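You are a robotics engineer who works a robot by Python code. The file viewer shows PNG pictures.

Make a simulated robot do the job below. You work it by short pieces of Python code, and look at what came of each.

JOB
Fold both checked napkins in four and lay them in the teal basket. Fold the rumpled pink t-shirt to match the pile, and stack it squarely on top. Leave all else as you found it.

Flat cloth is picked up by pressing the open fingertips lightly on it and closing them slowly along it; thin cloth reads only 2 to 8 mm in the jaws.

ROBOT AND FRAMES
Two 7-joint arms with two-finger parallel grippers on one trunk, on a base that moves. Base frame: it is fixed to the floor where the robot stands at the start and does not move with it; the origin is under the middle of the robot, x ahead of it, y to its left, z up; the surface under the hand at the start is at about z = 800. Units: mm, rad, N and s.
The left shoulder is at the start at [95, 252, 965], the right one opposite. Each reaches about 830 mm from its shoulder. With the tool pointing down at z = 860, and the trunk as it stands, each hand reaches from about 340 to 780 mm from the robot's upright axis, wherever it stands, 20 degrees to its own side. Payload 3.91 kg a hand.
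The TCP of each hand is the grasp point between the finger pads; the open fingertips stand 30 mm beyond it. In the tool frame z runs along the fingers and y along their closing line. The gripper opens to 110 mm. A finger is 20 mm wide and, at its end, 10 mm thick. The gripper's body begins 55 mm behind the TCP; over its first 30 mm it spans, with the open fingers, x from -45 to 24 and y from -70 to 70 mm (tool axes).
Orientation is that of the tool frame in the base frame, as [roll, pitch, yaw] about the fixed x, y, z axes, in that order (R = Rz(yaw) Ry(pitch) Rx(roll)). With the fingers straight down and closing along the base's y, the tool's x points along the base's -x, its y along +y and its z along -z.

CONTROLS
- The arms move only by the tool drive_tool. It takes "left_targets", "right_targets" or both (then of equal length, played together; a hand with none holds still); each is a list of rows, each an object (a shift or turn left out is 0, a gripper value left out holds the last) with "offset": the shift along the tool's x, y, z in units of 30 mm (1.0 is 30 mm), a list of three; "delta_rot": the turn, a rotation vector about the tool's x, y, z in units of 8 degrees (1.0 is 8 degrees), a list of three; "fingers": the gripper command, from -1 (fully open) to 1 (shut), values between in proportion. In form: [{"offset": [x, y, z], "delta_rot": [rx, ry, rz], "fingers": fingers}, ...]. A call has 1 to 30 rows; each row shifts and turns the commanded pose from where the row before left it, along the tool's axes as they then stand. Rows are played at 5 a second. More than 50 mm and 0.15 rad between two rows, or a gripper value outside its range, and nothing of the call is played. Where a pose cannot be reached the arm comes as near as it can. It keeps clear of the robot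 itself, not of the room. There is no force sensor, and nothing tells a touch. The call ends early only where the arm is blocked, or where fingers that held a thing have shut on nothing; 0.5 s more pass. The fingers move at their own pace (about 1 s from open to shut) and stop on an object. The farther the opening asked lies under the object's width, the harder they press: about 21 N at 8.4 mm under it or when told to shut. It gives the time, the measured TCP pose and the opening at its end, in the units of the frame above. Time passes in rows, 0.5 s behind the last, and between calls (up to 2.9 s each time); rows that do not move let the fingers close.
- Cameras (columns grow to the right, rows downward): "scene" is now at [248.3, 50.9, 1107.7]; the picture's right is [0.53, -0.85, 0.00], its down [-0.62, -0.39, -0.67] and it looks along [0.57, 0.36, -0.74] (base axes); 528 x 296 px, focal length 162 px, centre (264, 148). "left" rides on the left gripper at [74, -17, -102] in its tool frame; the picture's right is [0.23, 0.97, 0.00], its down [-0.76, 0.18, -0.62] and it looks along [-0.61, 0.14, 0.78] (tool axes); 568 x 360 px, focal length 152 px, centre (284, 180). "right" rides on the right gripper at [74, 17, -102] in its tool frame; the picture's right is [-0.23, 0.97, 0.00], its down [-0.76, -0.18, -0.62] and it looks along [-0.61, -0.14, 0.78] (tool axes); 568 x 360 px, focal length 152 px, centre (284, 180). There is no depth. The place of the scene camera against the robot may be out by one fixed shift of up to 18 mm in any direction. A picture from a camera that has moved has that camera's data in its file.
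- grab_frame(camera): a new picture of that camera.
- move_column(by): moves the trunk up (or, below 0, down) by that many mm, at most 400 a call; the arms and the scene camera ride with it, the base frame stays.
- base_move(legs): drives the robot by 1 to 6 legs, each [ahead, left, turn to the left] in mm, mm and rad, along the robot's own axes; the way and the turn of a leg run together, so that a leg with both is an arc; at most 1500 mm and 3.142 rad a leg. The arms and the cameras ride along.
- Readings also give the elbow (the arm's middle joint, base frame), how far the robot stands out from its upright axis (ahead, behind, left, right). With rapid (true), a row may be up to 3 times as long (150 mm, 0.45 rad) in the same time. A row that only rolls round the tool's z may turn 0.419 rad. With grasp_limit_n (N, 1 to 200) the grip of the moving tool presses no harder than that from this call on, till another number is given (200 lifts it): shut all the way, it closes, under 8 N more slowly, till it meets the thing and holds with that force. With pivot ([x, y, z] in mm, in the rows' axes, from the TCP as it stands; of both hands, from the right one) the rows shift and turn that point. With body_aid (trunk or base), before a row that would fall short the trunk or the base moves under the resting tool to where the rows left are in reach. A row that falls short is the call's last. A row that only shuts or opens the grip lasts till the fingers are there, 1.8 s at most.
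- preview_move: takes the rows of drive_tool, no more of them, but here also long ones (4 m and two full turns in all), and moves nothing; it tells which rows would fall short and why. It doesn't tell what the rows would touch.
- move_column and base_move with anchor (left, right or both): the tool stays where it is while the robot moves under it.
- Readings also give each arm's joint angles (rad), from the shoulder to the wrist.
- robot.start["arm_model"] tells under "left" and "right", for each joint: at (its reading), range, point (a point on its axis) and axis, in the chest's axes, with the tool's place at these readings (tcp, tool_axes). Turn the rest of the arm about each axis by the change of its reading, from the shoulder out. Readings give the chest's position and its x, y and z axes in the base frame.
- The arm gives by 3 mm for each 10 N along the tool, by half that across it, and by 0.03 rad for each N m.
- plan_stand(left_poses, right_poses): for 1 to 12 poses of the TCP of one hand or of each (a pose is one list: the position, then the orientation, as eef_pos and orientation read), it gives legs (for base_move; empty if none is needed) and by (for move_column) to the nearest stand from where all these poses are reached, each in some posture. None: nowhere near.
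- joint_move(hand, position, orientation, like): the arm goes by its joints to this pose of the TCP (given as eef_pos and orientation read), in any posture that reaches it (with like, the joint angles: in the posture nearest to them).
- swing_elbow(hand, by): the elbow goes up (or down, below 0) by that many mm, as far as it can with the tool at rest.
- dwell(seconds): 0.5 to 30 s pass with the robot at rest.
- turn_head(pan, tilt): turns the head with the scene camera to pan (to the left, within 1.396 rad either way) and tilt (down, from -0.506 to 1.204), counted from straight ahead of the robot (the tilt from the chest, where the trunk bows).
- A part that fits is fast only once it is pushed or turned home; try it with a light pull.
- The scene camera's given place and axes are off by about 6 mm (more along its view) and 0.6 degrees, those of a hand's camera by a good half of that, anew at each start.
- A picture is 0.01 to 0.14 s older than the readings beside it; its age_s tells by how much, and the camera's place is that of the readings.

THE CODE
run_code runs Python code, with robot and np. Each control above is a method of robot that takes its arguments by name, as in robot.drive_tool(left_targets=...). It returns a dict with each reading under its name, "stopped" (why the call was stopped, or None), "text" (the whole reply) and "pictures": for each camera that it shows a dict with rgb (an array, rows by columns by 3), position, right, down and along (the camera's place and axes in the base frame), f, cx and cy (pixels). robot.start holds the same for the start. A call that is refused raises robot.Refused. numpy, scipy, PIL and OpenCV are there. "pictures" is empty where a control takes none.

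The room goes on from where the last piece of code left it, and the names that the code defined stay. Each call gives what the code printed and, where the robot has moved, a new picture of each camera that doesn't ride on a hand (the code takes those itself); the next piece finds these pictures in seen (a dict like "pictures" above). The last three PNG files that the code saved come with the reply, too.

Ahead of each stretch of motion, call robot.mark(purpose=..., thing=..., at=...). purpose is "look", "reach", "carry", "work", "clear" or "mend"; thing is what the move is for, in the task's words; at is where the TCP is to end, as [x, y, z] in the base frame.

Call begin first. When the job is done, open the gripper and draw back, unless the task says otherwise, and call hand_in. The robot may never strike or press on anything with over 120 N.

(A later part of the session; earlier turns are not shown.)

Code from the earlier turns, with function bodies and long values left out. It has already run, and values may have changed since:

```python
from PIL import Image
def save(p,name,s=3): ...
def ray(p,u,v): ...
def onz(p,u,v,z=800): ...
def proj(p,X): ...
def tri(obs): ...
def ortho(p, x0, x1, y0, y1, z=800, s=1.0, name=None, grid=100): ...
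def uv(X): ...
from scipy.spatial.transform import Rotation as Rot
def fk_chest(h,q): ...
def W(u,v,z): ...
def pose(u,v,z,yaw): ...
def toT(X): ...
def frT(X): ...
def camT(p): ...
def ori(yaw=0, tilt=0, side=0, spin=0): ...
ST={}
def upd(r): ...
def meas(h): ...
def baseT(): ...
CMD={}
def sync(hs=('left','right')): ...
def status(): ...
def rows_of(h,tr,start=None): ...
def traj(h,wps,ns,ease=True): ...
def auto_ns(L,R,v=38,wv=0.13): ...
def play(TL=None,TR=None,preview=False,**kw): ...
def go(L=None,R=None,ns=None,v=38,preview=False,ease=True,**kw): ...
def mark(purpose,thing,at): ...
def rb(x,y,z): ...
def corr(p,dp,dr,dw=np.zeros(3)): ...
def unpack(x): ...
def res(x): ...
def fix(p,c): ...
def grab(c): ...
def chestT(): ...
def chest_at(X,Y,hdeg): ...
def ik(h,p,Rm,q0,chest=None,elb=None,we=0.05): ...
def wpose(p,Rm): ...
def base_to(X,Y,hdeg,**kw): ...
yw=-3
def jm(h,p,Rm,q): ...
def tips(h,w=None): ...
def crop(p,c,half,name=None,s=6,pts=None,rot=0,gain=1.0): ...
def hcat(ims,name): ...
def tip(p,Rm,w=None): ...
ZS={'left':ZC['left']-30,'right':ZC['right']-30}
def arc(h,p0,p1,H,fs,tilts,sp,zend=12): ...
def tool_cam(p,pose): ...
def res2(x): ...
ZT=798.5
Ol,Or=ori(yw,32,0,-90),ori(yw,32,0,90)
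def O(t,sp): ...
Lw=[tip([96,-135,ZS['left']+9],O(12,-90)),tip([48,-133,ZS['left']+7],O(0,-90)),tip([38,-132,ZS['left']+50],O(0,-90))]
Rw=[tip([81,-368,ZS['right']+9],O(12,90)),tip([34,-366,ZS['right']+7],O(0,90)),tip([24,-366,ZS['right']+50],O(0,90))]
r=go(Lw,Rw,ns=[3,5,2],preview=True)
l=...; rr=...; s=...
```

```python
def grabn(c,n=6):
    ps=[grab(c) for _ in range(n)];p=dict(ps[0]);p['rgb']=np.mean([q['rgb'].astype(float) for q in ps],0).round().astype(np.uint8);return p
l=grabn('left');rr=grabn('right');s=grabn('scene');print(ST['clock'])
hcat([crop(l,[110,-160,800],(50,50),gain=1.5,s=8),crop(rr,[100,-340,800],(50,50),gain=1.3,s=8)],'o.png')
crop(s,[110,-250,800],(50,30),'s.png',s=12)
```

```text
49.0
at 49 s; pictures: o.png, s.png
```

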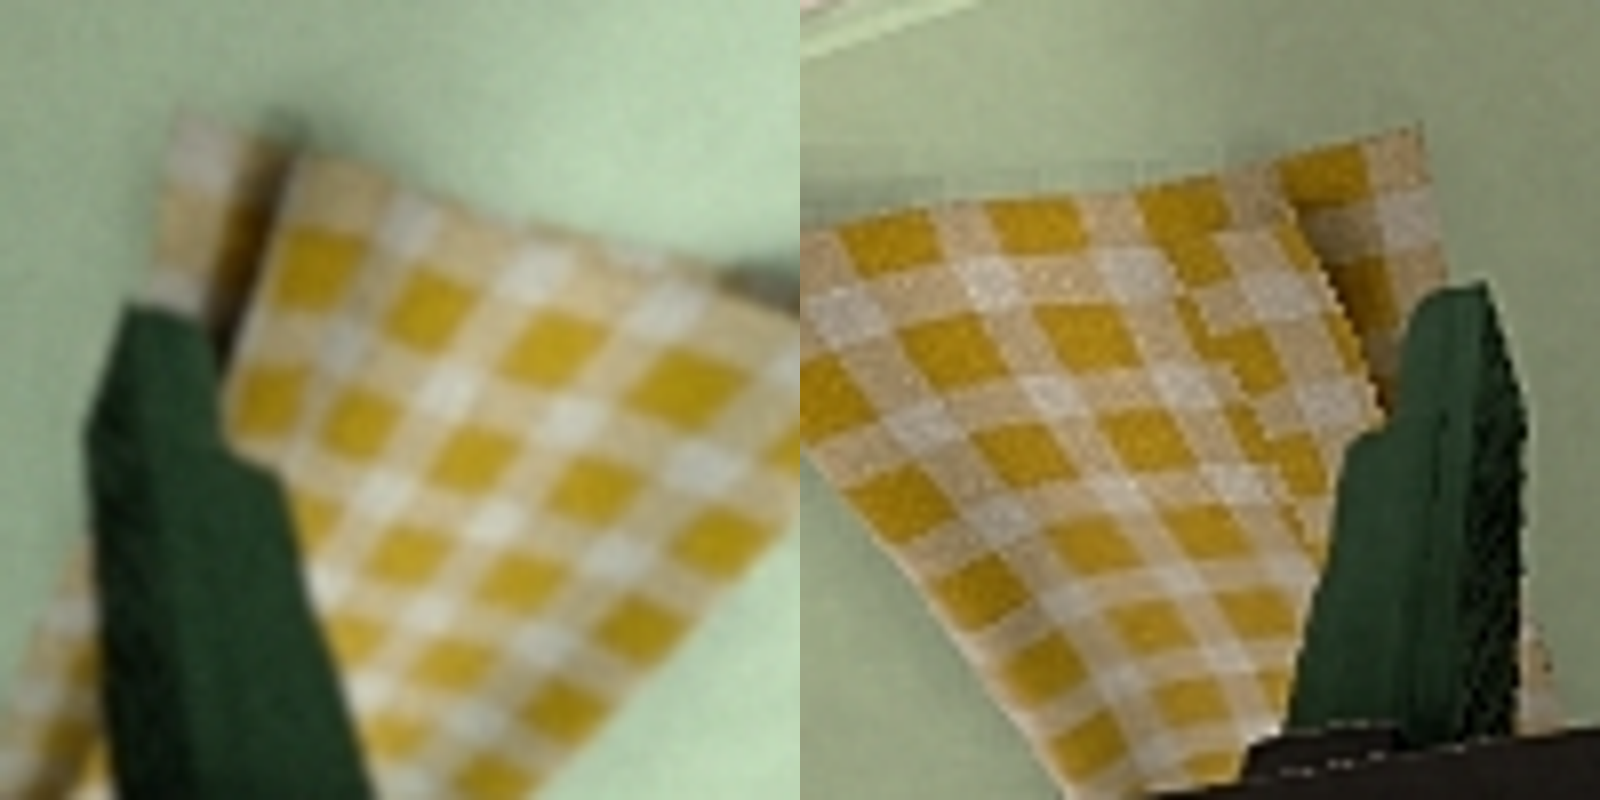

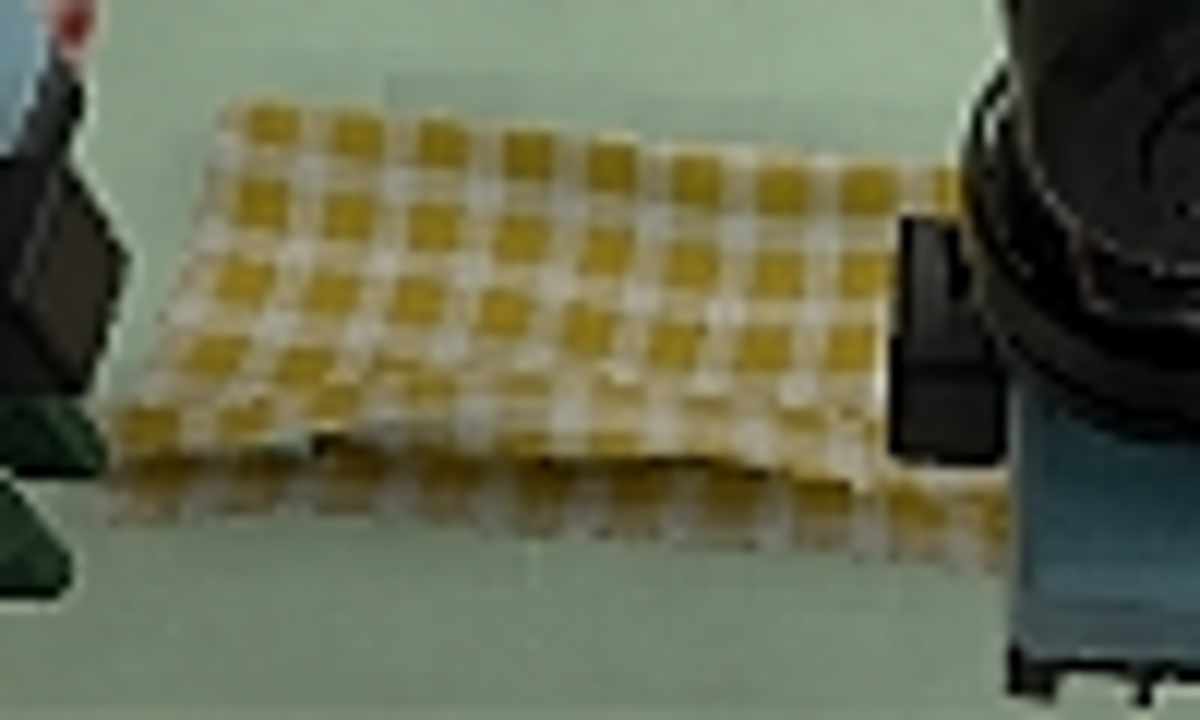

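```python
mark("mend","yellow napkin",[100,-160,828])
Lw=[([95,-155,855],O(0,-90)),([103,-160,836],),([103,-160,828],)]
Rw=[([90,-345,858],O(0,90)),([98,-340,839],),([98,-340,831.5],)]
r=go(Lw,Rw,ns=[2,2,3],preview=True)
if 'every row' in r['text']:
    go(Lw,Rw,ns=[2,2,3]);status()
    l=grabn('left',3);rr=grabn('right',3)
    hcat([crop(l,tips('left').mean(0),(65,55),gain=1.5),crop(rr,tips('right').mean(0),(65,55),gain=1.2)],'o.png')
```

```text
PREVIEW every row is in reach
left tcp [ 102.7 -160.8  828.4] cmd-meas [ 0.3  0.8 -0.4] dang 0.002 w 16.3 elb [-31. 116. 990.] q [ 1.56  0.66 -1.26  1.96  1.2  -1.7  -0.41]
right tcp [  97.9 -339.5  831.6] cmd-meas [ 0.1 -0.5 -0.1] dang 0.002 w 15.5 elb [  29. -640. 1010.] q [ 1.72  0.3  -1.46  1.76  1.24 -1.64 -0.08]
base [-348. -321.] -0.1 out [510.0, 300.0, 510.0, 380.0] chest [-298. -319. 1128.] t 50.8
at 51 s; pictures: scene, o.png
```

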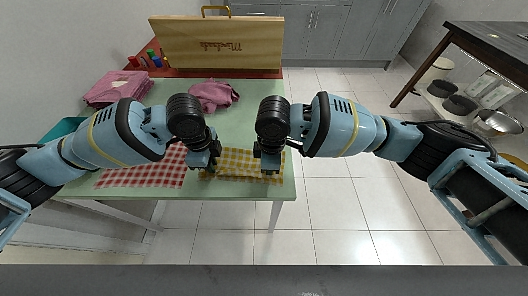

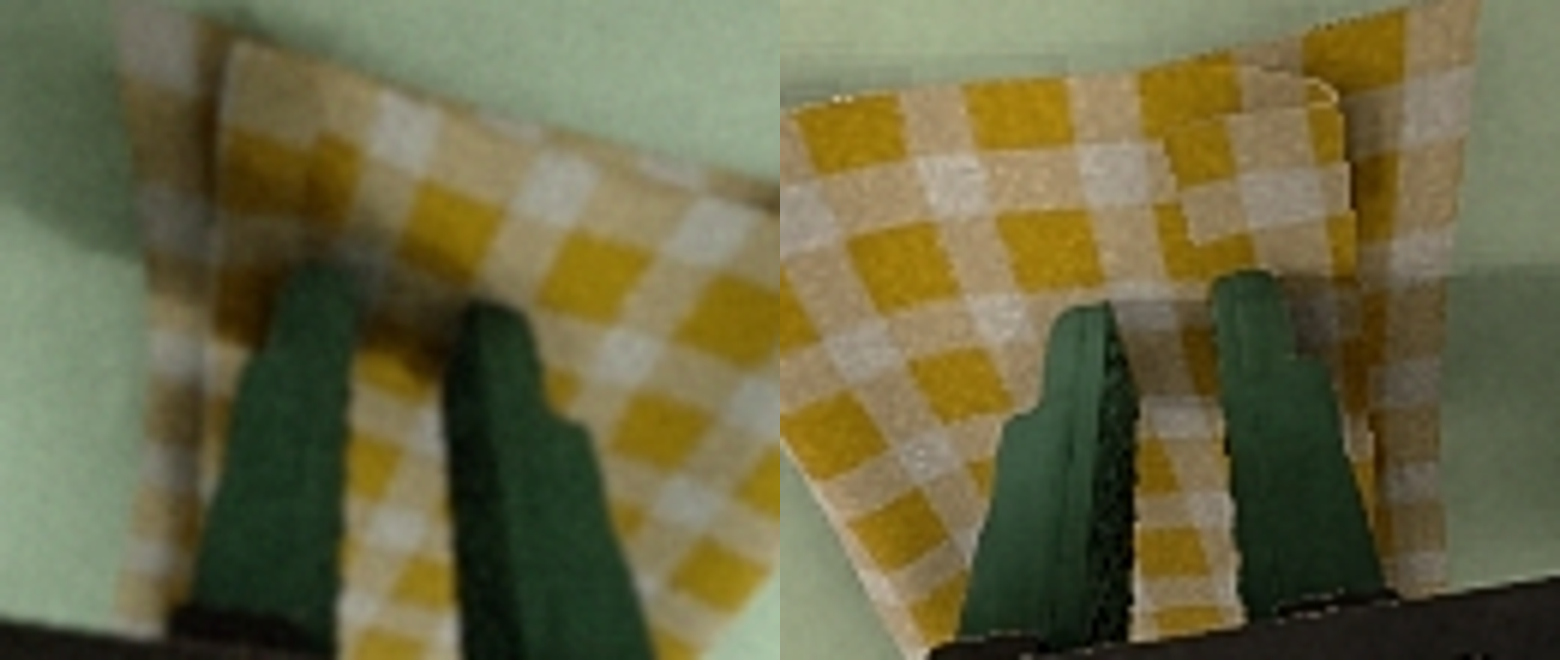

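```python
go([([103,-160,827.3],),([85,-159,827.3],None,52),(None,)],[([98,-340,830.5],),([74,-339,830.5],None,64),(None,)],ns=[1,9,1],ease=False);status()
l=grabn('left',3);rr=grabn('right',3);s=grabn('scene',3)
hcat([crop(l,tips('left').mean(0),(65,55),gain=1.5),crop(rr,tips('right').mean(0),(65,55),gain=1.2)],'o.png');crop(s,[110,-250,800],(50,30),'s.png',s=10)
```

```text
left tcp [  85.5 -159.6  828.2] cmd-meas [-0.5  0.6 -0.9] dang 0.004 w 51.8 elb [-37. 122. 988.] q [ 1.54  0.69 -1.26  2.03  1.19 -1.71 -0.37]
right tcp [  73.7 -338.6  831.1] cmd-meas [ 0.3 -0.4 -0.6] dang 0.002 w 63.8 elb [  26. -643. 1005.] q [ 1.7   0.31 -1.46  1.85  1.23 -1.66 -0.01]
base [-348. -321.] -0.1 out [490.0, 300.0, 510.0, 380.0] chest [-298. -319. 1128.] t 53.4
at 53 s; pictures: scene, o.png, s.png
```

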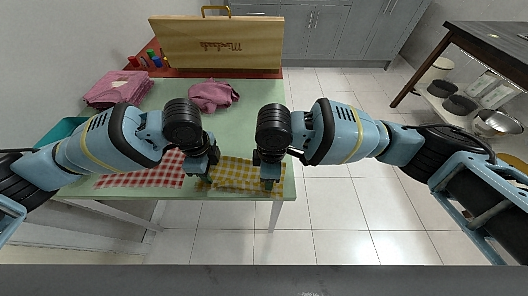

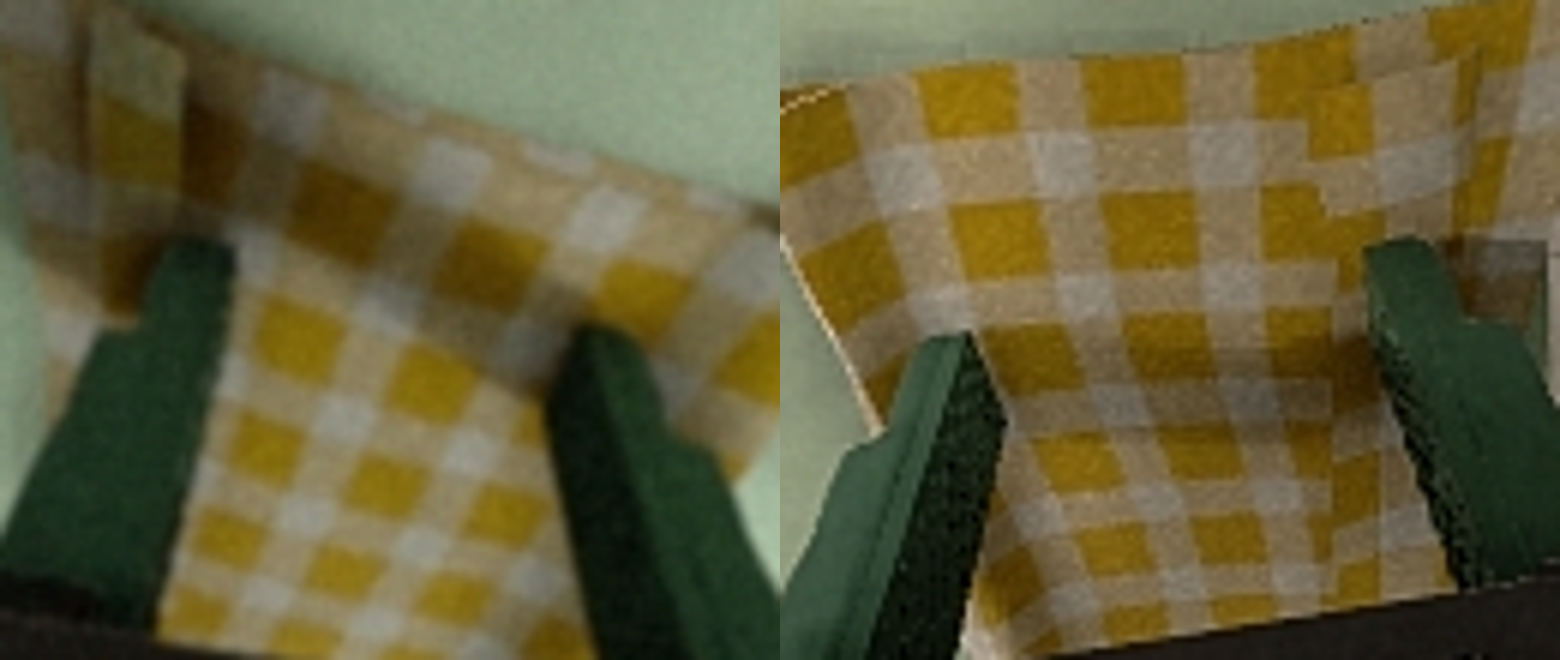

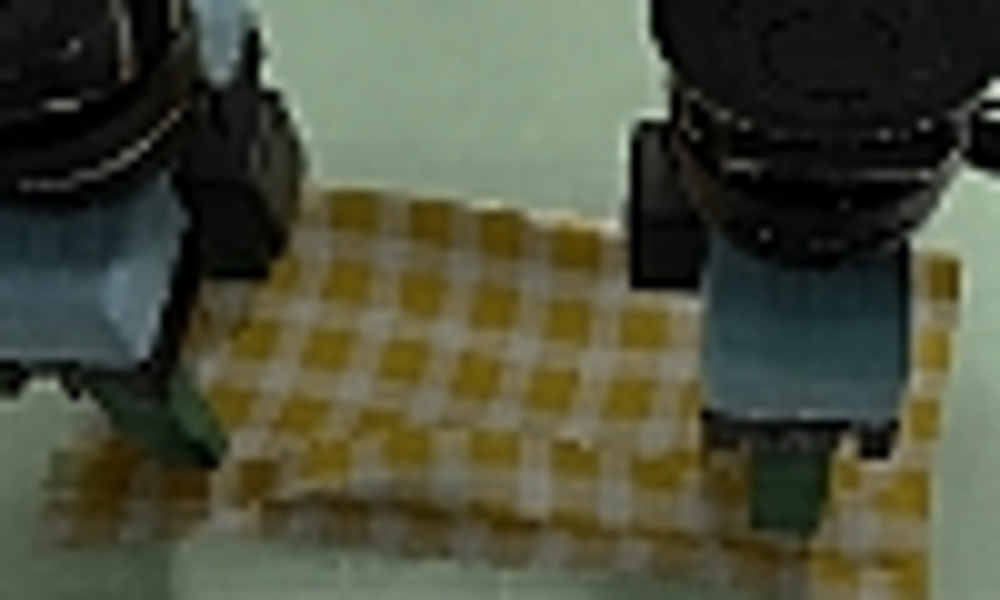

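```python
hcat([ortho(l,-20,190,-260,-90,ZS['left']+2,3,grid=20),ortho(rr,-20,190,-420,-250,ZS['right']+2,3,grid=20),ortho(s,-20,190,-400,-90,ZT+1,2,grid=50)],'o2.png')
```

```text
at 53 s; pictures: o2.png
```

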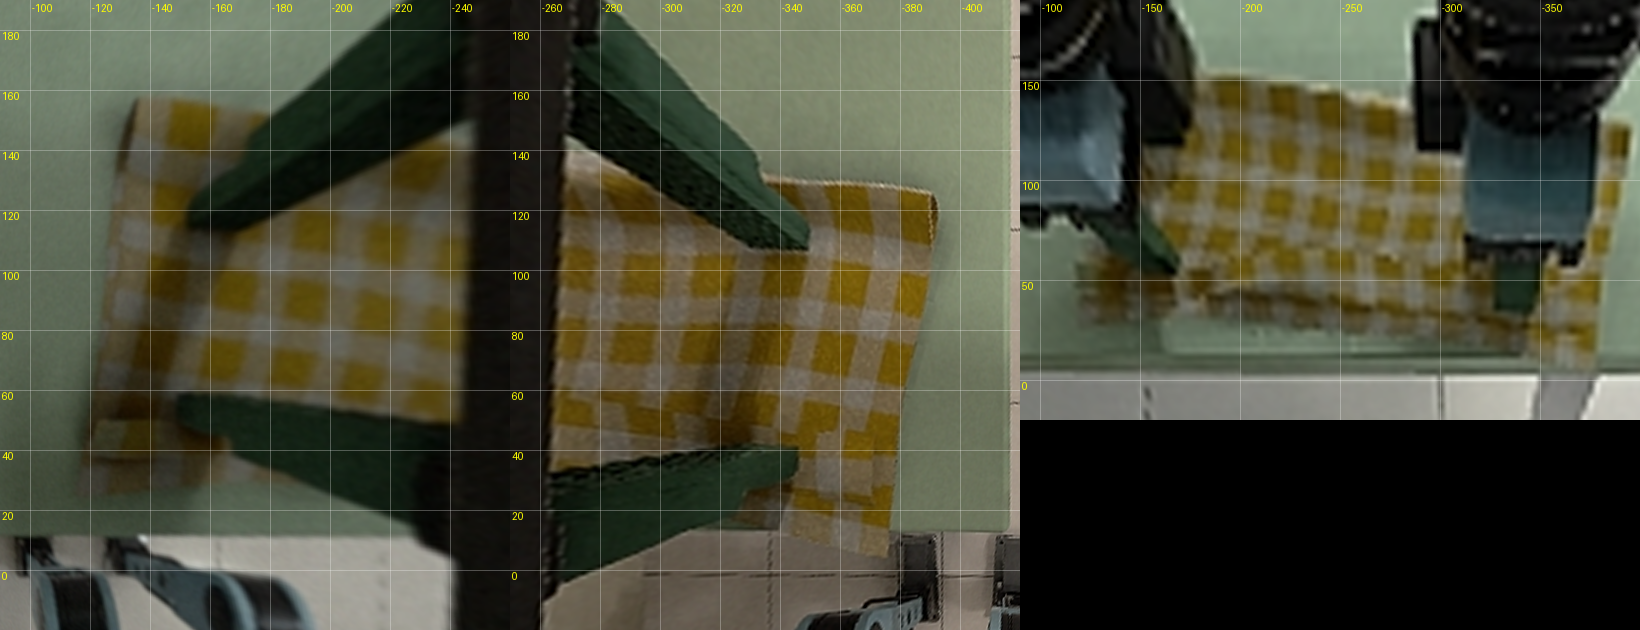

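```python
def at(p,Rm,off,w=None): return (np.array(p,float)-Rm@np.array(off,float),Rm,w)
oL=[0,36,30];oR=[0,-42,30]
pL=CMD['left'][0]+CMD['left'][1]@oL;pR=CMD['right'][0]+CMD['right'][1]@oR;print(pL,pR)
mark("mend","yellow napkin",[10,-160,831])
Lw=[at(pL+[0,0,-0.8],O(-7,-90),oL),at([42,pL[1],pL[2]-0.8],O(-7,-90),oL)]
Rw=[at(pR+[0,0,-1],O(-6,90),oR),at([42,pR[1],pR[2]-1],O(-6,90),oR)]
r=go(Lw,Rw,ns=[3,7],preview=True)
if 'every row' in r['text']:
    go(Lw,Rw,ns=[3,7]);status()
    l=grabn('left',3);rr=grabn('right',3);s=grabn('scene',3)
    hcat([crop(l,tips('left').mean(0),(80,70),gain=1.5,s=5),crop(rr,tips('right').mean(0),(80,70),gain=1.2,s=5)],'o.png');crop(s,[30,-250,800],(50,30),'s.png',s=10)
```

```text
[ 120.95066325 -160.88409442  797.3       ] [ 115.94244046 -341.19811016  800.5       ]
PREVIEW every row is in reach
left tcp [   9.3 -160.1  832.2] cmd-meas [ 0.7  0.9 -1.5] dang 0.004 w 52.1 elb [-51. 134. 981.] q [ 1.49  0.73 -1.27  2.22  1.3  -1.76 -0.21]
right tcp [   2.7 -338.9  834.6] cmd-meas [ 0.7 -0.2 -0.9] dang 0.007 w 64.2 elb [  20. -648.  993.] q [ 1.66  0.32 -1.47  2.02  1.31 -1.69  0.15]
base [-348. -321.] -0.1 out [440.0, 300.0, 520.0, 390.0] chest [-298. -319. 1128.] t 55.8
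at 57 s; pictures: scene, o.png, s.png
```

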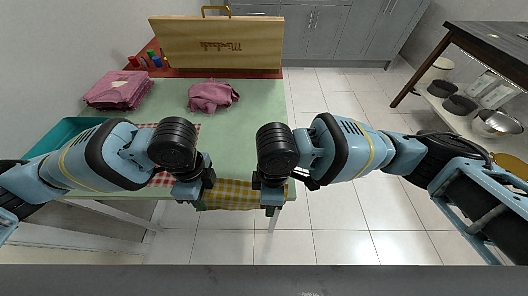

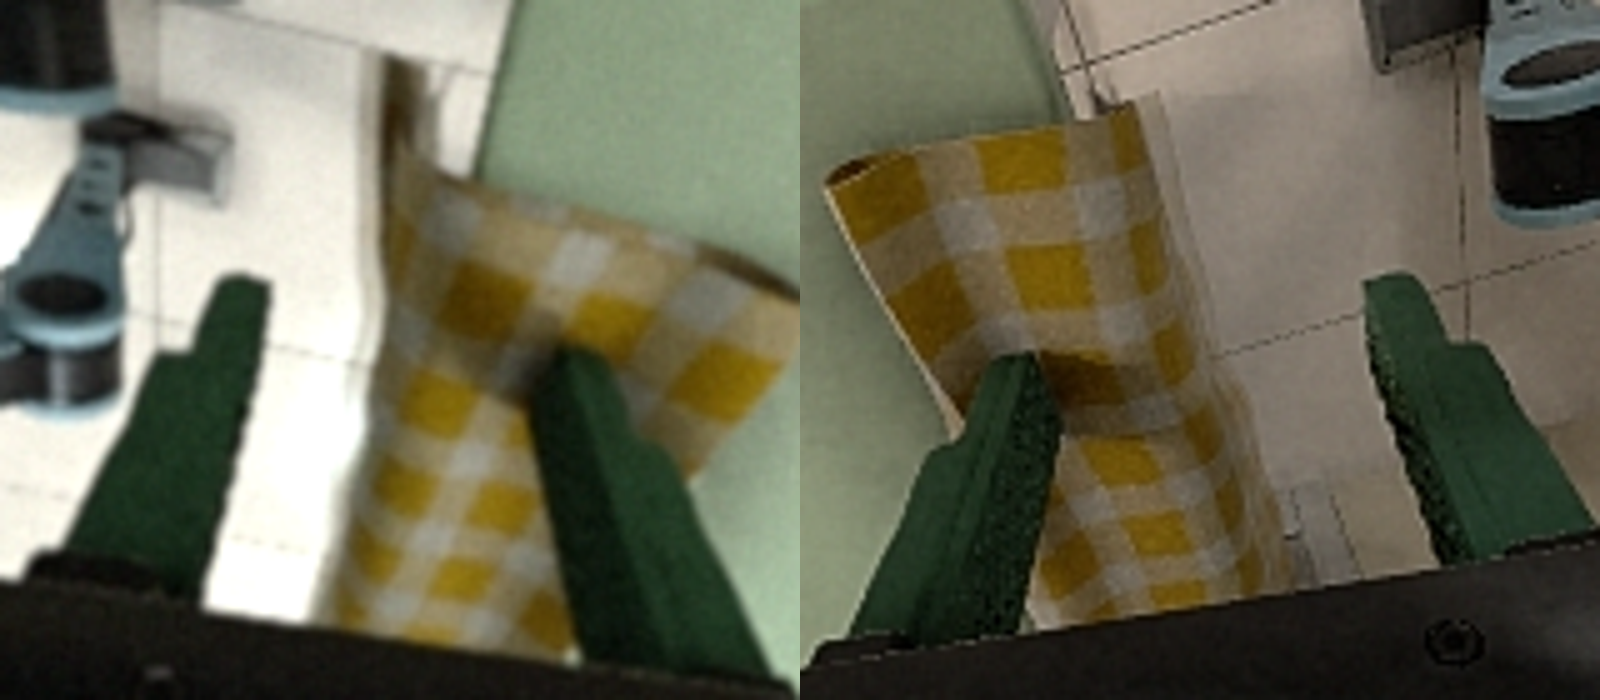

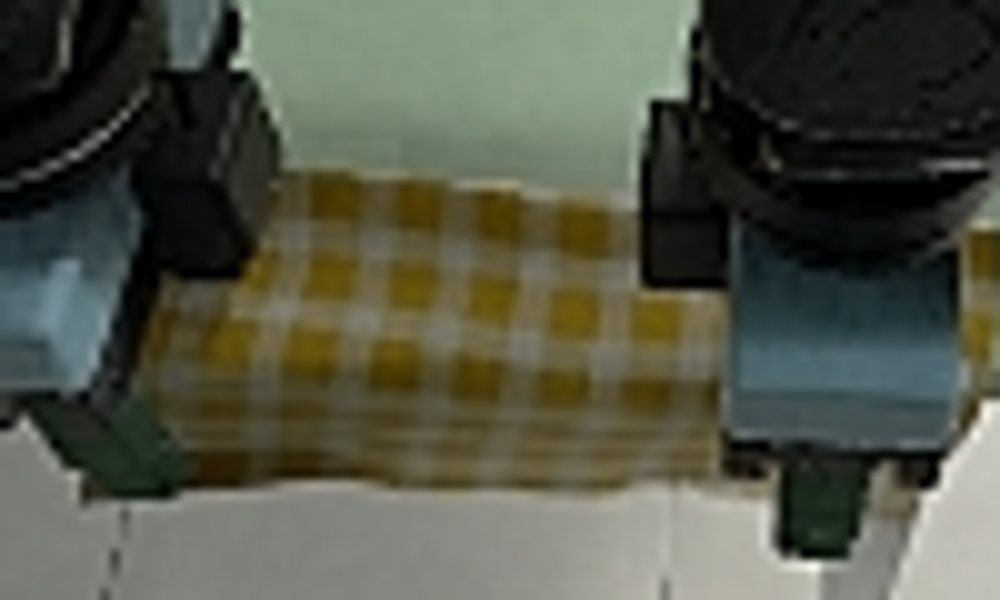

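```python
mark("mend","yellow napkin",[130,-160,831])
Lw=[at([168,pL[1],pL[2]-0.6],O(-7,-90),oL)]
Rw=[at([172,pR[1],pR[2]-1],O(-6,90),oR)]
go(Lw,Rw,ns=[11]);status()
mark("clear","yellow napkin",[140,-100,900])
go([([140,-150,850],O(-4,-90)),([130,-70,900],O(0,-90))],[([135,-345,855],O(-3,90)),([120,-365,890],O(0,90))],ns=[2,3]);status()
l=grabn('left',3);rr=grabn('right',3);s=grabn('scene',3)
hcat([ortho(l,20,230,-260,-90,ZS['left']+2,3,grid=20),ortho(rr,20,230,-420,-250,ZS['right']+2,3,grid=20),ortho(s,20,230,-400,-90,ZT+1,2,grid=50)],'o2.png')
```

```text
left tcp [ 134.8 -160.5  831.7] cmd-meas [ 1.1  1.3 -0.8] dang 0.007 w 51.8 elb [-13.  93. 994.] q [ 1.6   0.58 -1.24  1.74  1.31 -1.76 -0.54]
right tcp [ 131.8 -339.3  835. ] cmd-meas [ 1.7  0.1 -1.3] dang 0.003 w 63.8 elb [  34. -626. 1018.] q [ 1.74  0.26 -1.43  1.56  1.36 -1.64 -0.24]
base [-348. -321.] -0.1 out [560.0, 300.0, 490.0, 370.0] chest [-298. -319. 1128.] t 59.2
left tcp [130.1 -70.7 899.7] cmd-meas [-0.1  0.7  0.3] dang 0.009 w 52.0 elb [ -56.  168. 1036.] q [ 1.65  0.86 -1.14  1.94  1.37 -1.77 -0.62]
right tcp [ 119.1 -364.8  890.7] cmd-meas [ 0.9 -0.2 -0.7] dang 0.003 w 64.2 elb [  33. -659. 1044.] q [ 1.81  0.35 -1.39  1.78  1.36 -1.71 -0.14]
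base [-348. -321.] -0.1 out [540.0, 300.0, 560.0, 400.0] chest [-297. -319. 1129.] t 60.7
at 61 s; pictures: scene, o2.png
```

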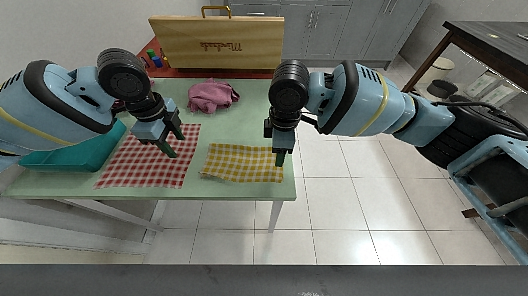

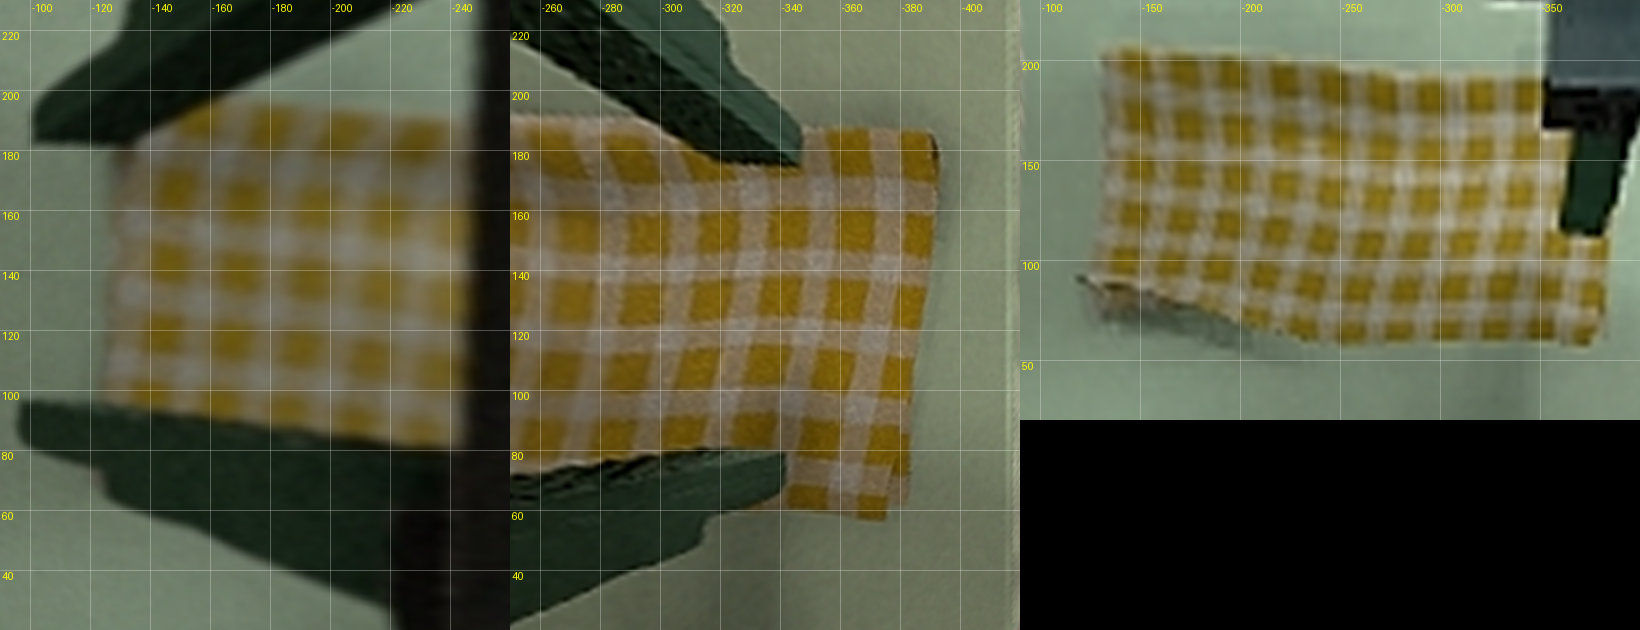

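```python
def O2(tilt,side,spin,yaw=-3.5):return ori(yaw,tilt,side,spin)
def fold2_path(h,a,b,tilt,spin,w,H=80,sd=-18,yaw=-3.5):
    a=np.array(a,float);b=np.array(b,float);o=[]
    for f,k in zip([.15,.35,.5,.65,.85,1],[.1,.3,.5,.7,.9,1]):
        an=np.pi*f;q=a+(b-a)*(1-np.cos(an))/2
        o.append(tip([q[0],q[1],ZS[h]+H*np.sin(an)+10*f],O2(tilt,sd*k,spin,yaw),w))
    return o
for tl,tr in[(8,-8),(14,-12)]:
    Lw=[tip([70,-220,880],O2(tl,0,-45),40),tip([74,-372,840],O2(tl,0,0),24),tip([74,-372,ZS['left']],O2(tl,0,0),24)]+fold2_path('left',[74,-372],[86,-146],tl,0,0)
    Rw=[tip([175,-390,880],O2(tr,0,150),40),tip([172,-382,840],O2(tr,0,180),20),tip([172,-382,ZS['right']],O2(tr,0,180),20)]+fold2_path('right',[172,-382],[184,-150],tr,180,0)
    r=go(Lw,Rw,ns=[5,5,2,2,2,2,2,2,2],preview=True)
```

```text
PREVIEW right hand would fall short: row 20, 21, 22, 23, 24 (row 20: the arm would meet the robot's body; short by 28.0 mm and 0.035 rad; no clear posture reaches the last pose from here; it does with the base 141.0 mm ahead and 141.0 to the left; with body_aid the robot looks for a place from which the rows are in reach)
PREVIEW right hand would fall short: row 19, 20, 21, 22, 23, 24 (row 19: the arm would meet the robot's body; short by 8.0 mm and 0.017 rad; no clear posture reaches the last pose from here; it does with the base 141.0 mm ahead and 141.0 to the left; with body_aid the robot looks for a place from which the rows are in reach)
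at 61 s; pictures: scene
```

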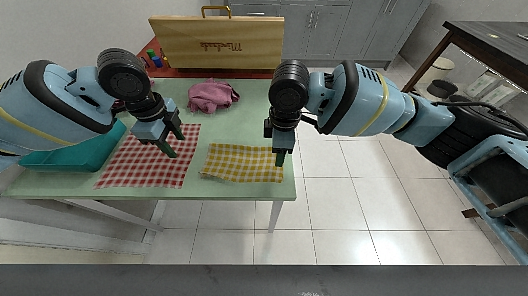

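```python
def shifted(wps,X,Y,hdeg):
    b=baseT();Q=Rot.from_euler('z',b[2]-np.radians(hdeg)).as_matrix()
    return [(Q@(np.array(w[0])-[X,Y,0])+[b[0],b[1],0],Q@w[1],w[2] if len(w)>2 else None) for w in wps]
tl,tr=9,-9
Lw=[tip([70,-220,880],O2(tl,0,-45),40),tip([74,-372,840],O2(tl,0,0),24),tip([74,-372,ZS['left']],O2(tl,0,0),24)]+fold2_path('left',[74,-372],[86,-146],tl,0,0,sd=-12)
Rw=[tip([175,-390,880],O2(tr,0,150),40),tip([172,-382,840],O2(tr,0,180),20),tip([172,-382,ZS['right']],O2(tr,0,180),20)]+fold2_path('right',[172,-382],[184,-150],tr,180,0,sd=-12)
for stand in[(-348,-321,0),(-330,-250,0),(-320,-200,0),(-320,-300,12)]:
    print(stand);r=go(shifted(Lw,*stand),shifted(Rw,*stand),ns=[5,5,2,2,2,2,2,2,2],preview=True)
```

```text
(-348, -321, 0)
PREVIEW right hand would fall short: row 20, 21, 22, 23, 24 (row 20: the arm would meet the robot's body; short by 16.0 mm and 0.017 rad; no clear posture reaches the last pose from here; it does with the base 71.0 mm ahead and 71.0 to the left; it does with the tool turned by [-0.227, -0.471, 0.017] rad about the base axes; with body_aid the robot looks for a place from which the rows are in reach)
(-330, -250, 0)
PREVIEW right hand would fall short: row 23, 24 (row 23: the arm would meet the robot's body; short by 16.0 mm and 0.0 rad; no clear posture reaches the last pose from here; it does with the base 100.0 mm ahead and 0.0 to the left; it does with the tool turned by [0.087, -0.244, -0.035] rad about the base axes; with body_aid the robot looks for a place from which the rows are in reach)
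(-320, -200, 0)
PREVIEW every row is in reach
(-320, -300, 12)
PREVIEW every row is in reach
at 61 s; pictures: scene
```

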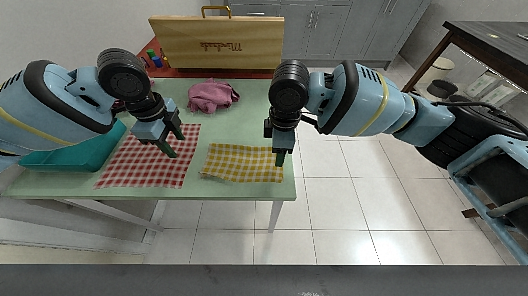

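```python
mark("reach","yellow napkin",[74,-372,860])
base_to(-320,-200,0,anchor='both');status()
Lw=[tip([70,-220,875],O2(tl,0,-45),40),tip([74,-372,825],O2(tl,0,0),24)]
Rw=[tip([175,-390,870],O2(tr,0,150),40),tip([172,-382,828],O2(tr,0,180),20)]
r=go(Lw,Rw,preview=True)
if 'every row' in r['text']:
    go(Lw,Rw);status()
    l=grabn('left',3);rr=grabn('right',3);s=grabn('scene',3)
    hcat([ortho(l,30,210,-430,-320,ZS['left']+2,4,grid=10),ortho(rr,30,210,-430,-320,ZS['right']+2,4,grid=10)],'o2.png');save(s,'s.png',2)
```

```text
base stop: None
left tcp [130.8 -71.4 899.8] cmd-meas [0. 0. 0.] dang 0.000 w 52.0 elb [  29.  211. 1019.] q [ 1.68  0.57 -1.21  1.97  1.33 -1.83 -0.3 ]
right tcp [ 119.8 -365.8  890.2] cmd-meas [0. 0. 0.] dang 0.000 w 64.2 elb [   5. -651. 1049.] q [ 1.78  0.74 -1.35  2.05  1.4  -1.69 -0.24]
base [-317. -196.] -0.2 out [510.0, 300.0, 480.0, 520.0] chest [-269. -197. 1128.] t 63.9
PREVIEW every row is in reach
left tcp [  69.3 -371.7  854.5] cmd-meas [ 0.1 -0.   0.1] dang 0.004 w 22.9 elb [  46.  -63. 1016.] q [ 1.73 -0.27 -1.49  1.44  1.07 -1.7   1.6 ]
right tcp [ 176.6 -382.2  857.5] cmd-meas [ 0.1 -0.1  0.1] dang 0.002 w 20.2 elb [  20. -630. 1045.] q [ 1.79  0.66 -1.4   1.7   1.49 -1.67 -2.06]
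base [-317. -196.] -0.2 out [610.0, 300.0, 320.0, 500.0] chest [-268. -196. 1127.] t 67.8
at 68 s; pictures: scene, o2.png, s.png
```

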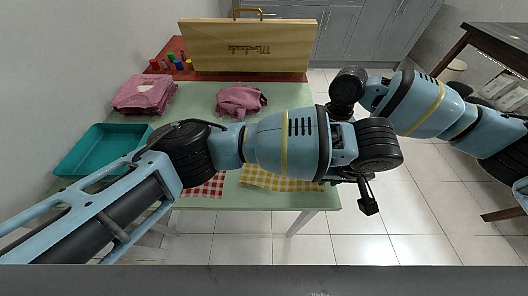

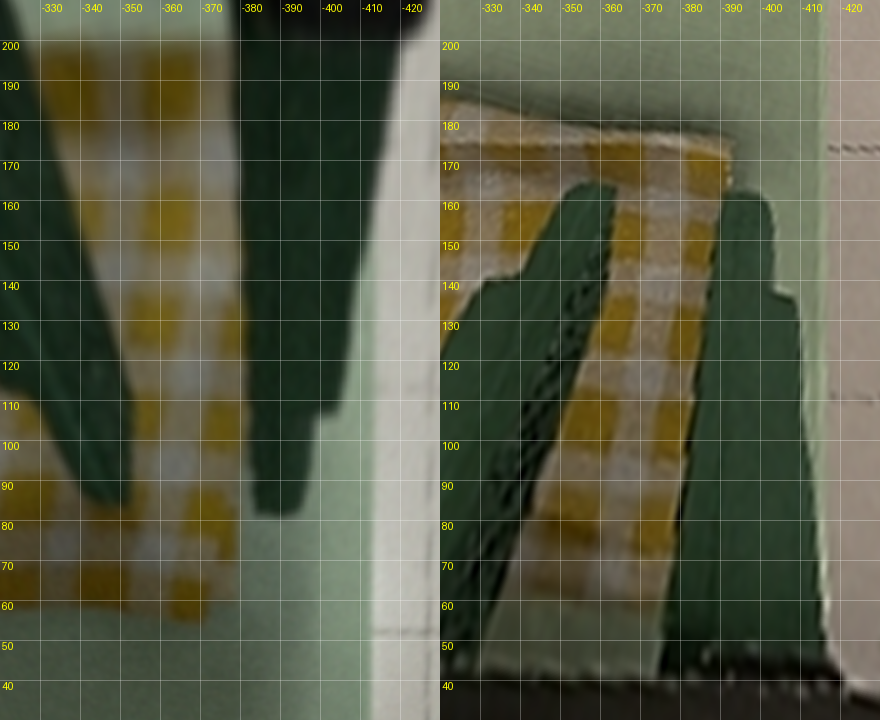

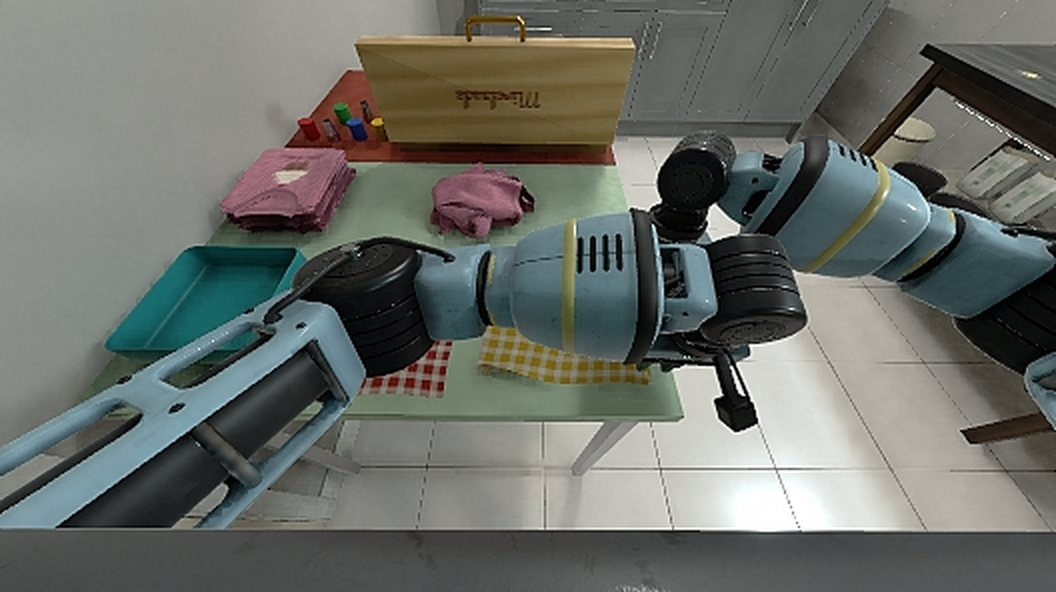

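```python
go([tip([73,-370,ZS['left']+8],O2(tl,0,0)),tip([73,-370,ZS['left']+0.5],O2(tl,0,0))],[tip([166,-382.5,ZS['right']+8],O2(tr,0,180)),tip([166,-382.5,ZS['right']+0.5],O2(tr,0,180))],ns=[2,2]);status()
def pair(name='o.png',half=(65,55),s=6,n=3):
    global l,rr
    l=grabn('left',n);rr=grabn('right',n)
    hcat([crop(l,tips('left').mean(0),half,gain=1.3,s=s),crop(rr,tips('right').mean(0),half,gain=1.2,s=s)],name)
pair()
```

```text
left tcp [  68.5 -369.2  829.4] cmd-meas [-0.2 -0.5 -1.9] dang 0.006 w 23.0 elb [  41.  -60. 1003.] q [ 1.69 -0.26 -1.53  1.43  1.03 -1.66  1.59]
right tcp [ 170.6 -382.5  832.3] cmd-meas [ 0.1 -0.2 -1.3] dang 0.002 w 20.2 elb [  15. -631. 1033.] q [ 1.74  0.66 -1.42  1.7   1.45 -1.62 -2.06]
base [-317. -196.] -0.2 out [600.0, 300.0, 320.0, 500.0] chest [-269. -196. 1127.] t 68.9
at 69 s; pictures: scene, o.png
```

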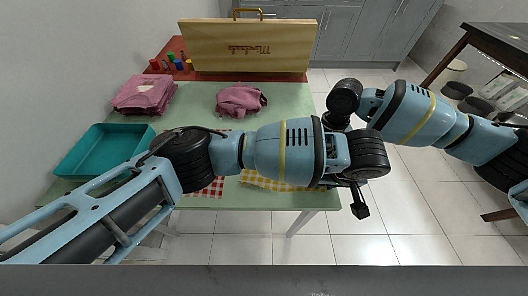

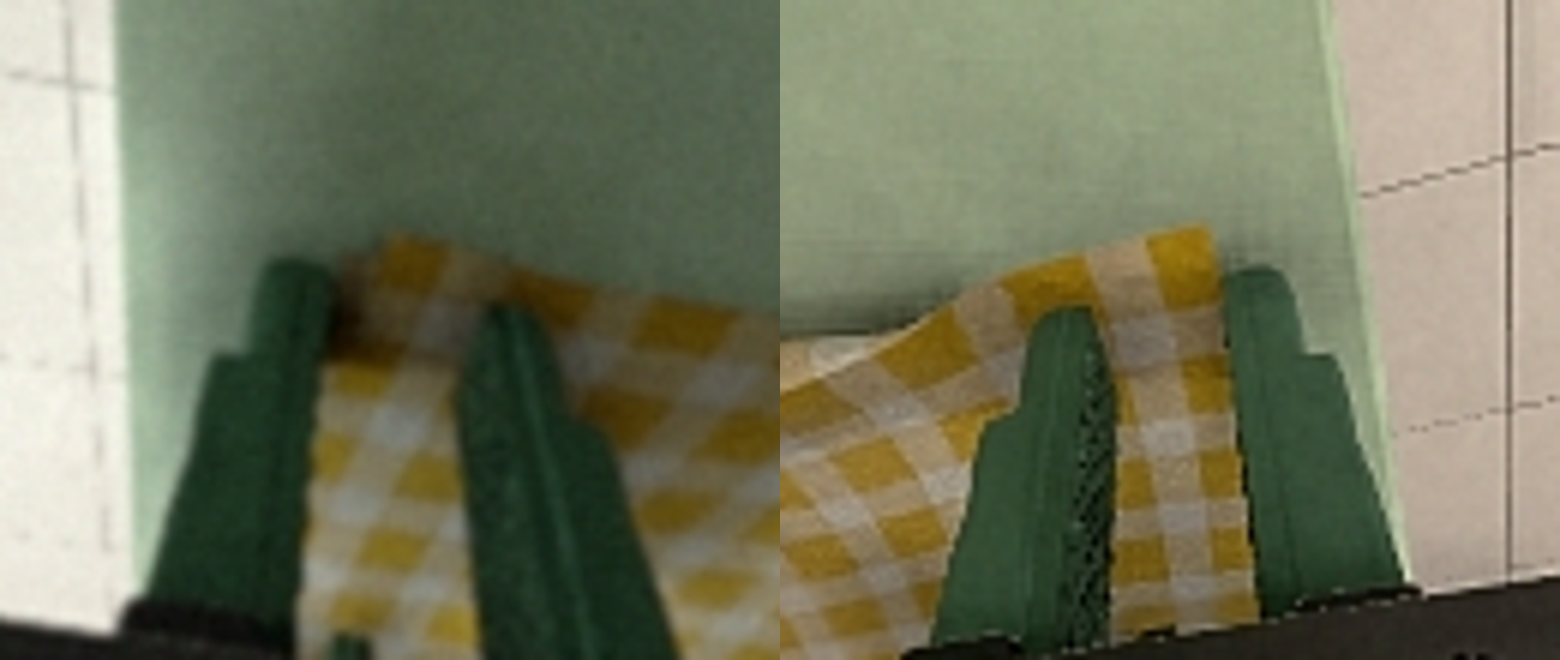

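```python
mark("work","yellow napkin",[68,-370,828])
go([(None,None,0),(None,None,0)],[(None,None,0),(None,None,0)],ns=[5,2],ease=False);status();pair()
```

```text
left tcp [  68.  -369.2  829.8] cmd-meas [ 0.3 -0.5 -2.3] dang 0.008 w 8.9 elb [  42.  -58. 1002.] q [ 1.69 -0.26 -1.53  1.44  1.03 -1.66  1.6 ]
right tcp [ 170.7 -382.5  832.3] cmd-meas [ 0.  -0.3 -1.3] dang 0.004 w 0.0 elb [  15. -631. 1033.] q [ 1.74  0.66 -1.42  1.7   1.45 -1.63 -2.05]
base [-317. -196.] -0.2 out [600.0, 300.0, 320.0, 500.0] chest [-269. -196. 1127.] t 76.1
at 76 s; pictures: scene, o.png
```

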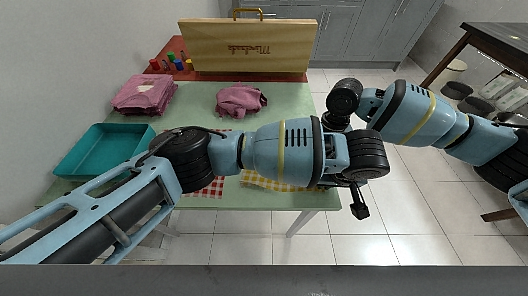

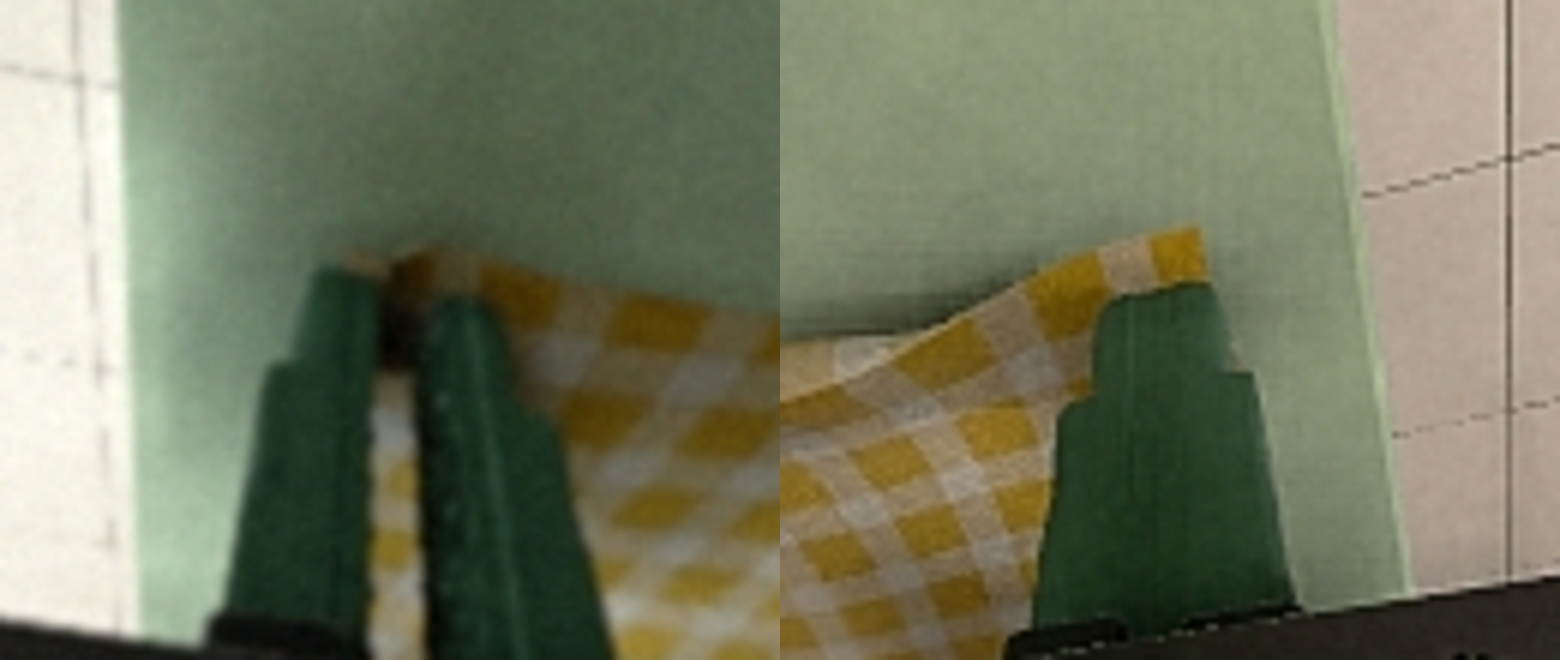

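```python
mark("mend","yellow napkin",[70,-362,835])
go([tip([73,-370,ZS['left']+8],O2(tl,0,0),16),tip([74,-362,ZS['left']+8],O2(tl,0,0),44)],[tip([166,-382.5,ZS['right']+8],O2(tr,0,180),0),tip([164,-375,ZS['right']+8],O2(tr,0,180),44)],ns=[2,3]);status();pair()
hcat([ortho(l,30,210,-430,-320,ZS['left']+2,4,grid=10),ortho(rr,30,210,-430,-320,ZS['right']+2,4,grid=10)],'o2.png')
```

```text
left tcp [  68.7 -361.8  835.4] cmd-meas [ 0.6  0.  -0.4] dang 0.005 w 43.7 elb [  44.  -52. 1004.] q [ 1.69 -0.24 -1.52  1.47  1.03 -1.68  1.6 ]
right tcp [ 168.5 -374.7  839.2] cmd-meas [ 0.2 -0.6 -0.7] dang 0.004 w 44.2 elb [  18. -627. 1034.] q [ 1.75  0.65 -1.41  1.72  1.46 -1.64 -2.03]
base [-317. -196.] -0.2 out [600.0, 300.0, 320.0, 500.0] chest [-268. -196. 1127.] t 77.4
at 77 s; pictures: scene, o.png, o2.png
```

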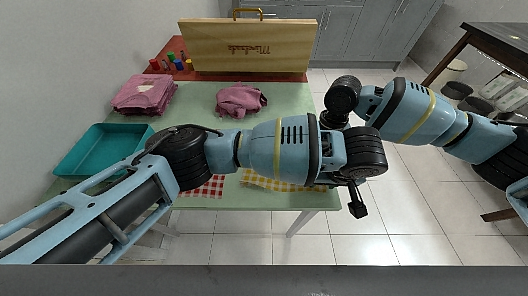

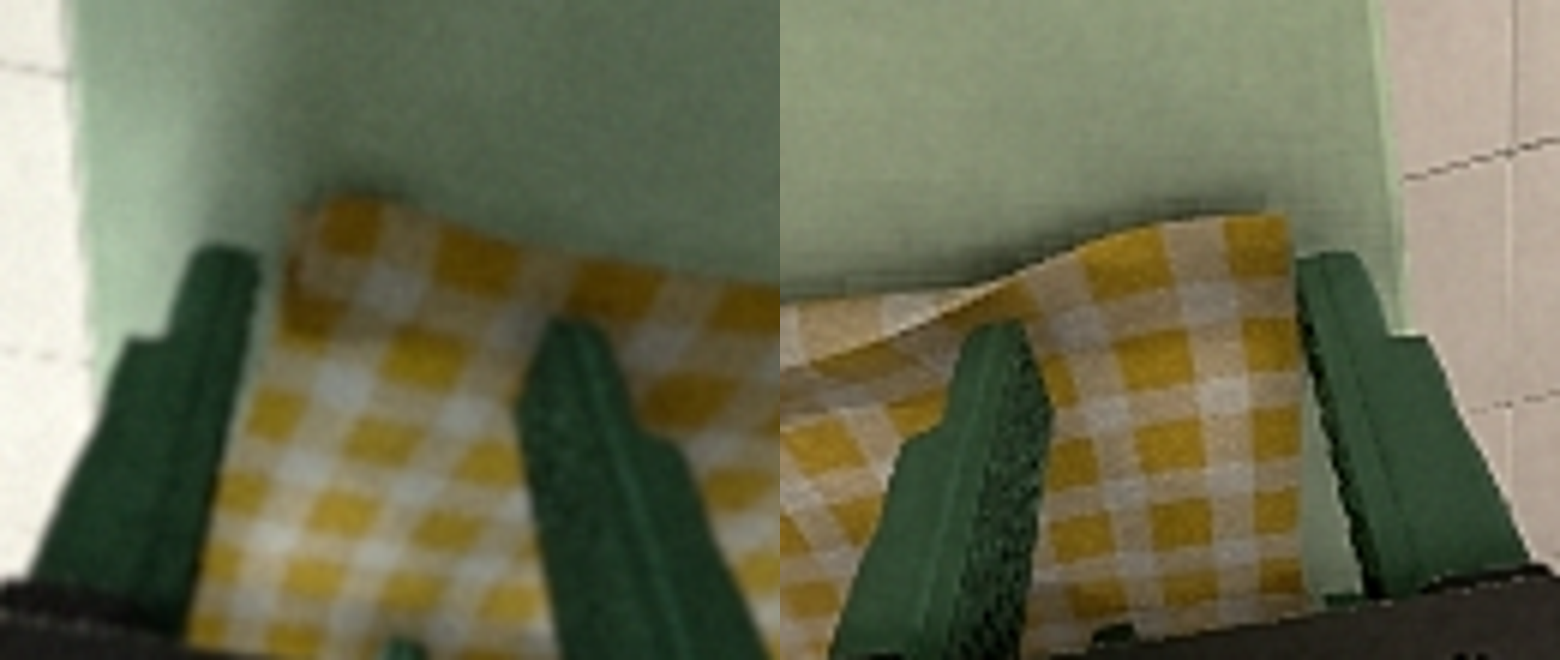

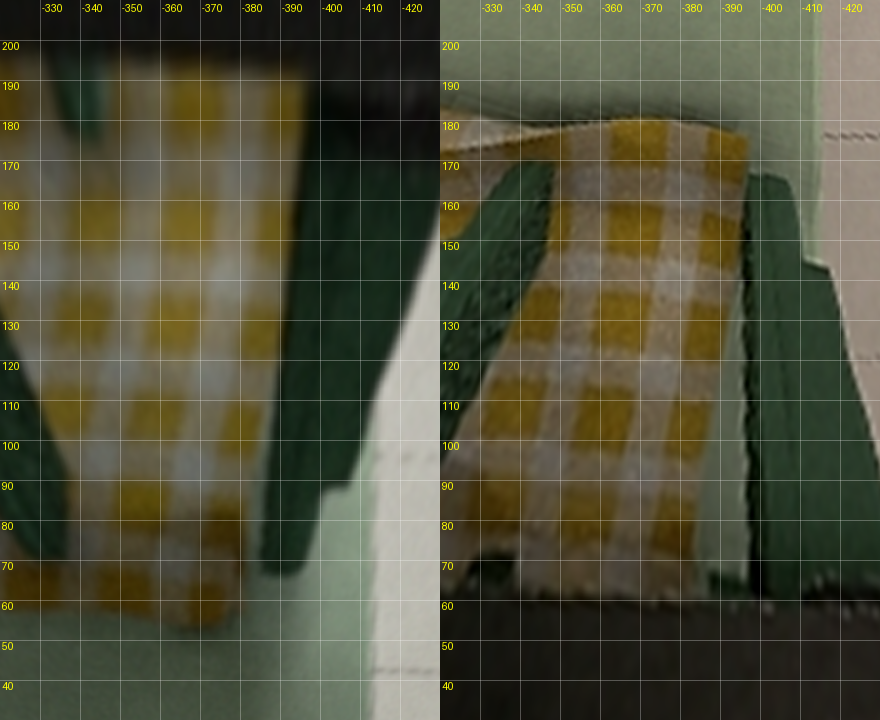

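```python
mark("work","yellow napkin",[70,-354,828])
a=[tip([74,-354,ZS['left']+6],O2(tl,0,0)),tip([74,-354,ZS['left']],O2(tl,0,0))];b=[tip([164,-370,ZS['right']+6],O2(tr,0,180)),tip([164,-370,ZS['right']-0.5],O2(tr,0,180))]
go(a,b,ns=[1,2]);status()
go([(None,None,0)],[(None,None,0)],ns=[8],ease=False);status();pair()
```

```text
left tcp [  68.7 -353.   829.5] cmd-meas [ 0.6 -0.8 -2.5] dang 0.006 w 43.7 elb [ 46. -44. 999.] q [ 1.68 -0.21 -1.52  1.5   1.02 -1.67  1.6 ]
right tcp [ 168.7 -369.7  831.9] cmd-meas [-0.  -0.5 -1.9] dang 0.005 w 44.2 elb [  20. -623. 1031.] q [ 1.74  0.64 -1.42  1.7   1.44 -1.63 -2.03]
base [-317. -196.] -0.2 out [600.0, 300.0, 320.0, 500.0] chest [-269. -196. 1127.] t 78.3
left tcp [  68.8 -353.2  829.4] cmd-meas [ 0.6 -0.5 -2.4] dang 0.004 w 6.7 elb [ 46. -44. 998.] q [ 1.68 -0.21 -1.52  1.5   1.02 -1.67  1.61]
right tcp [ 169.  -369.4  831.9] cmd-meas [-0.3 -0.9 -1.9] dang 0.008 w 5.3 elb [  20. -622. 1030.] q [ 1.74  0.63 -1.42  1.7   1.44 -1.63 -2.03]
base [-317. -196.] -0.2 out [600.0, 300.0, 320.0, 500.0] chest [-269. -196. 1127.] t 86.3
at 86 s; pictures: scene, o.png
```

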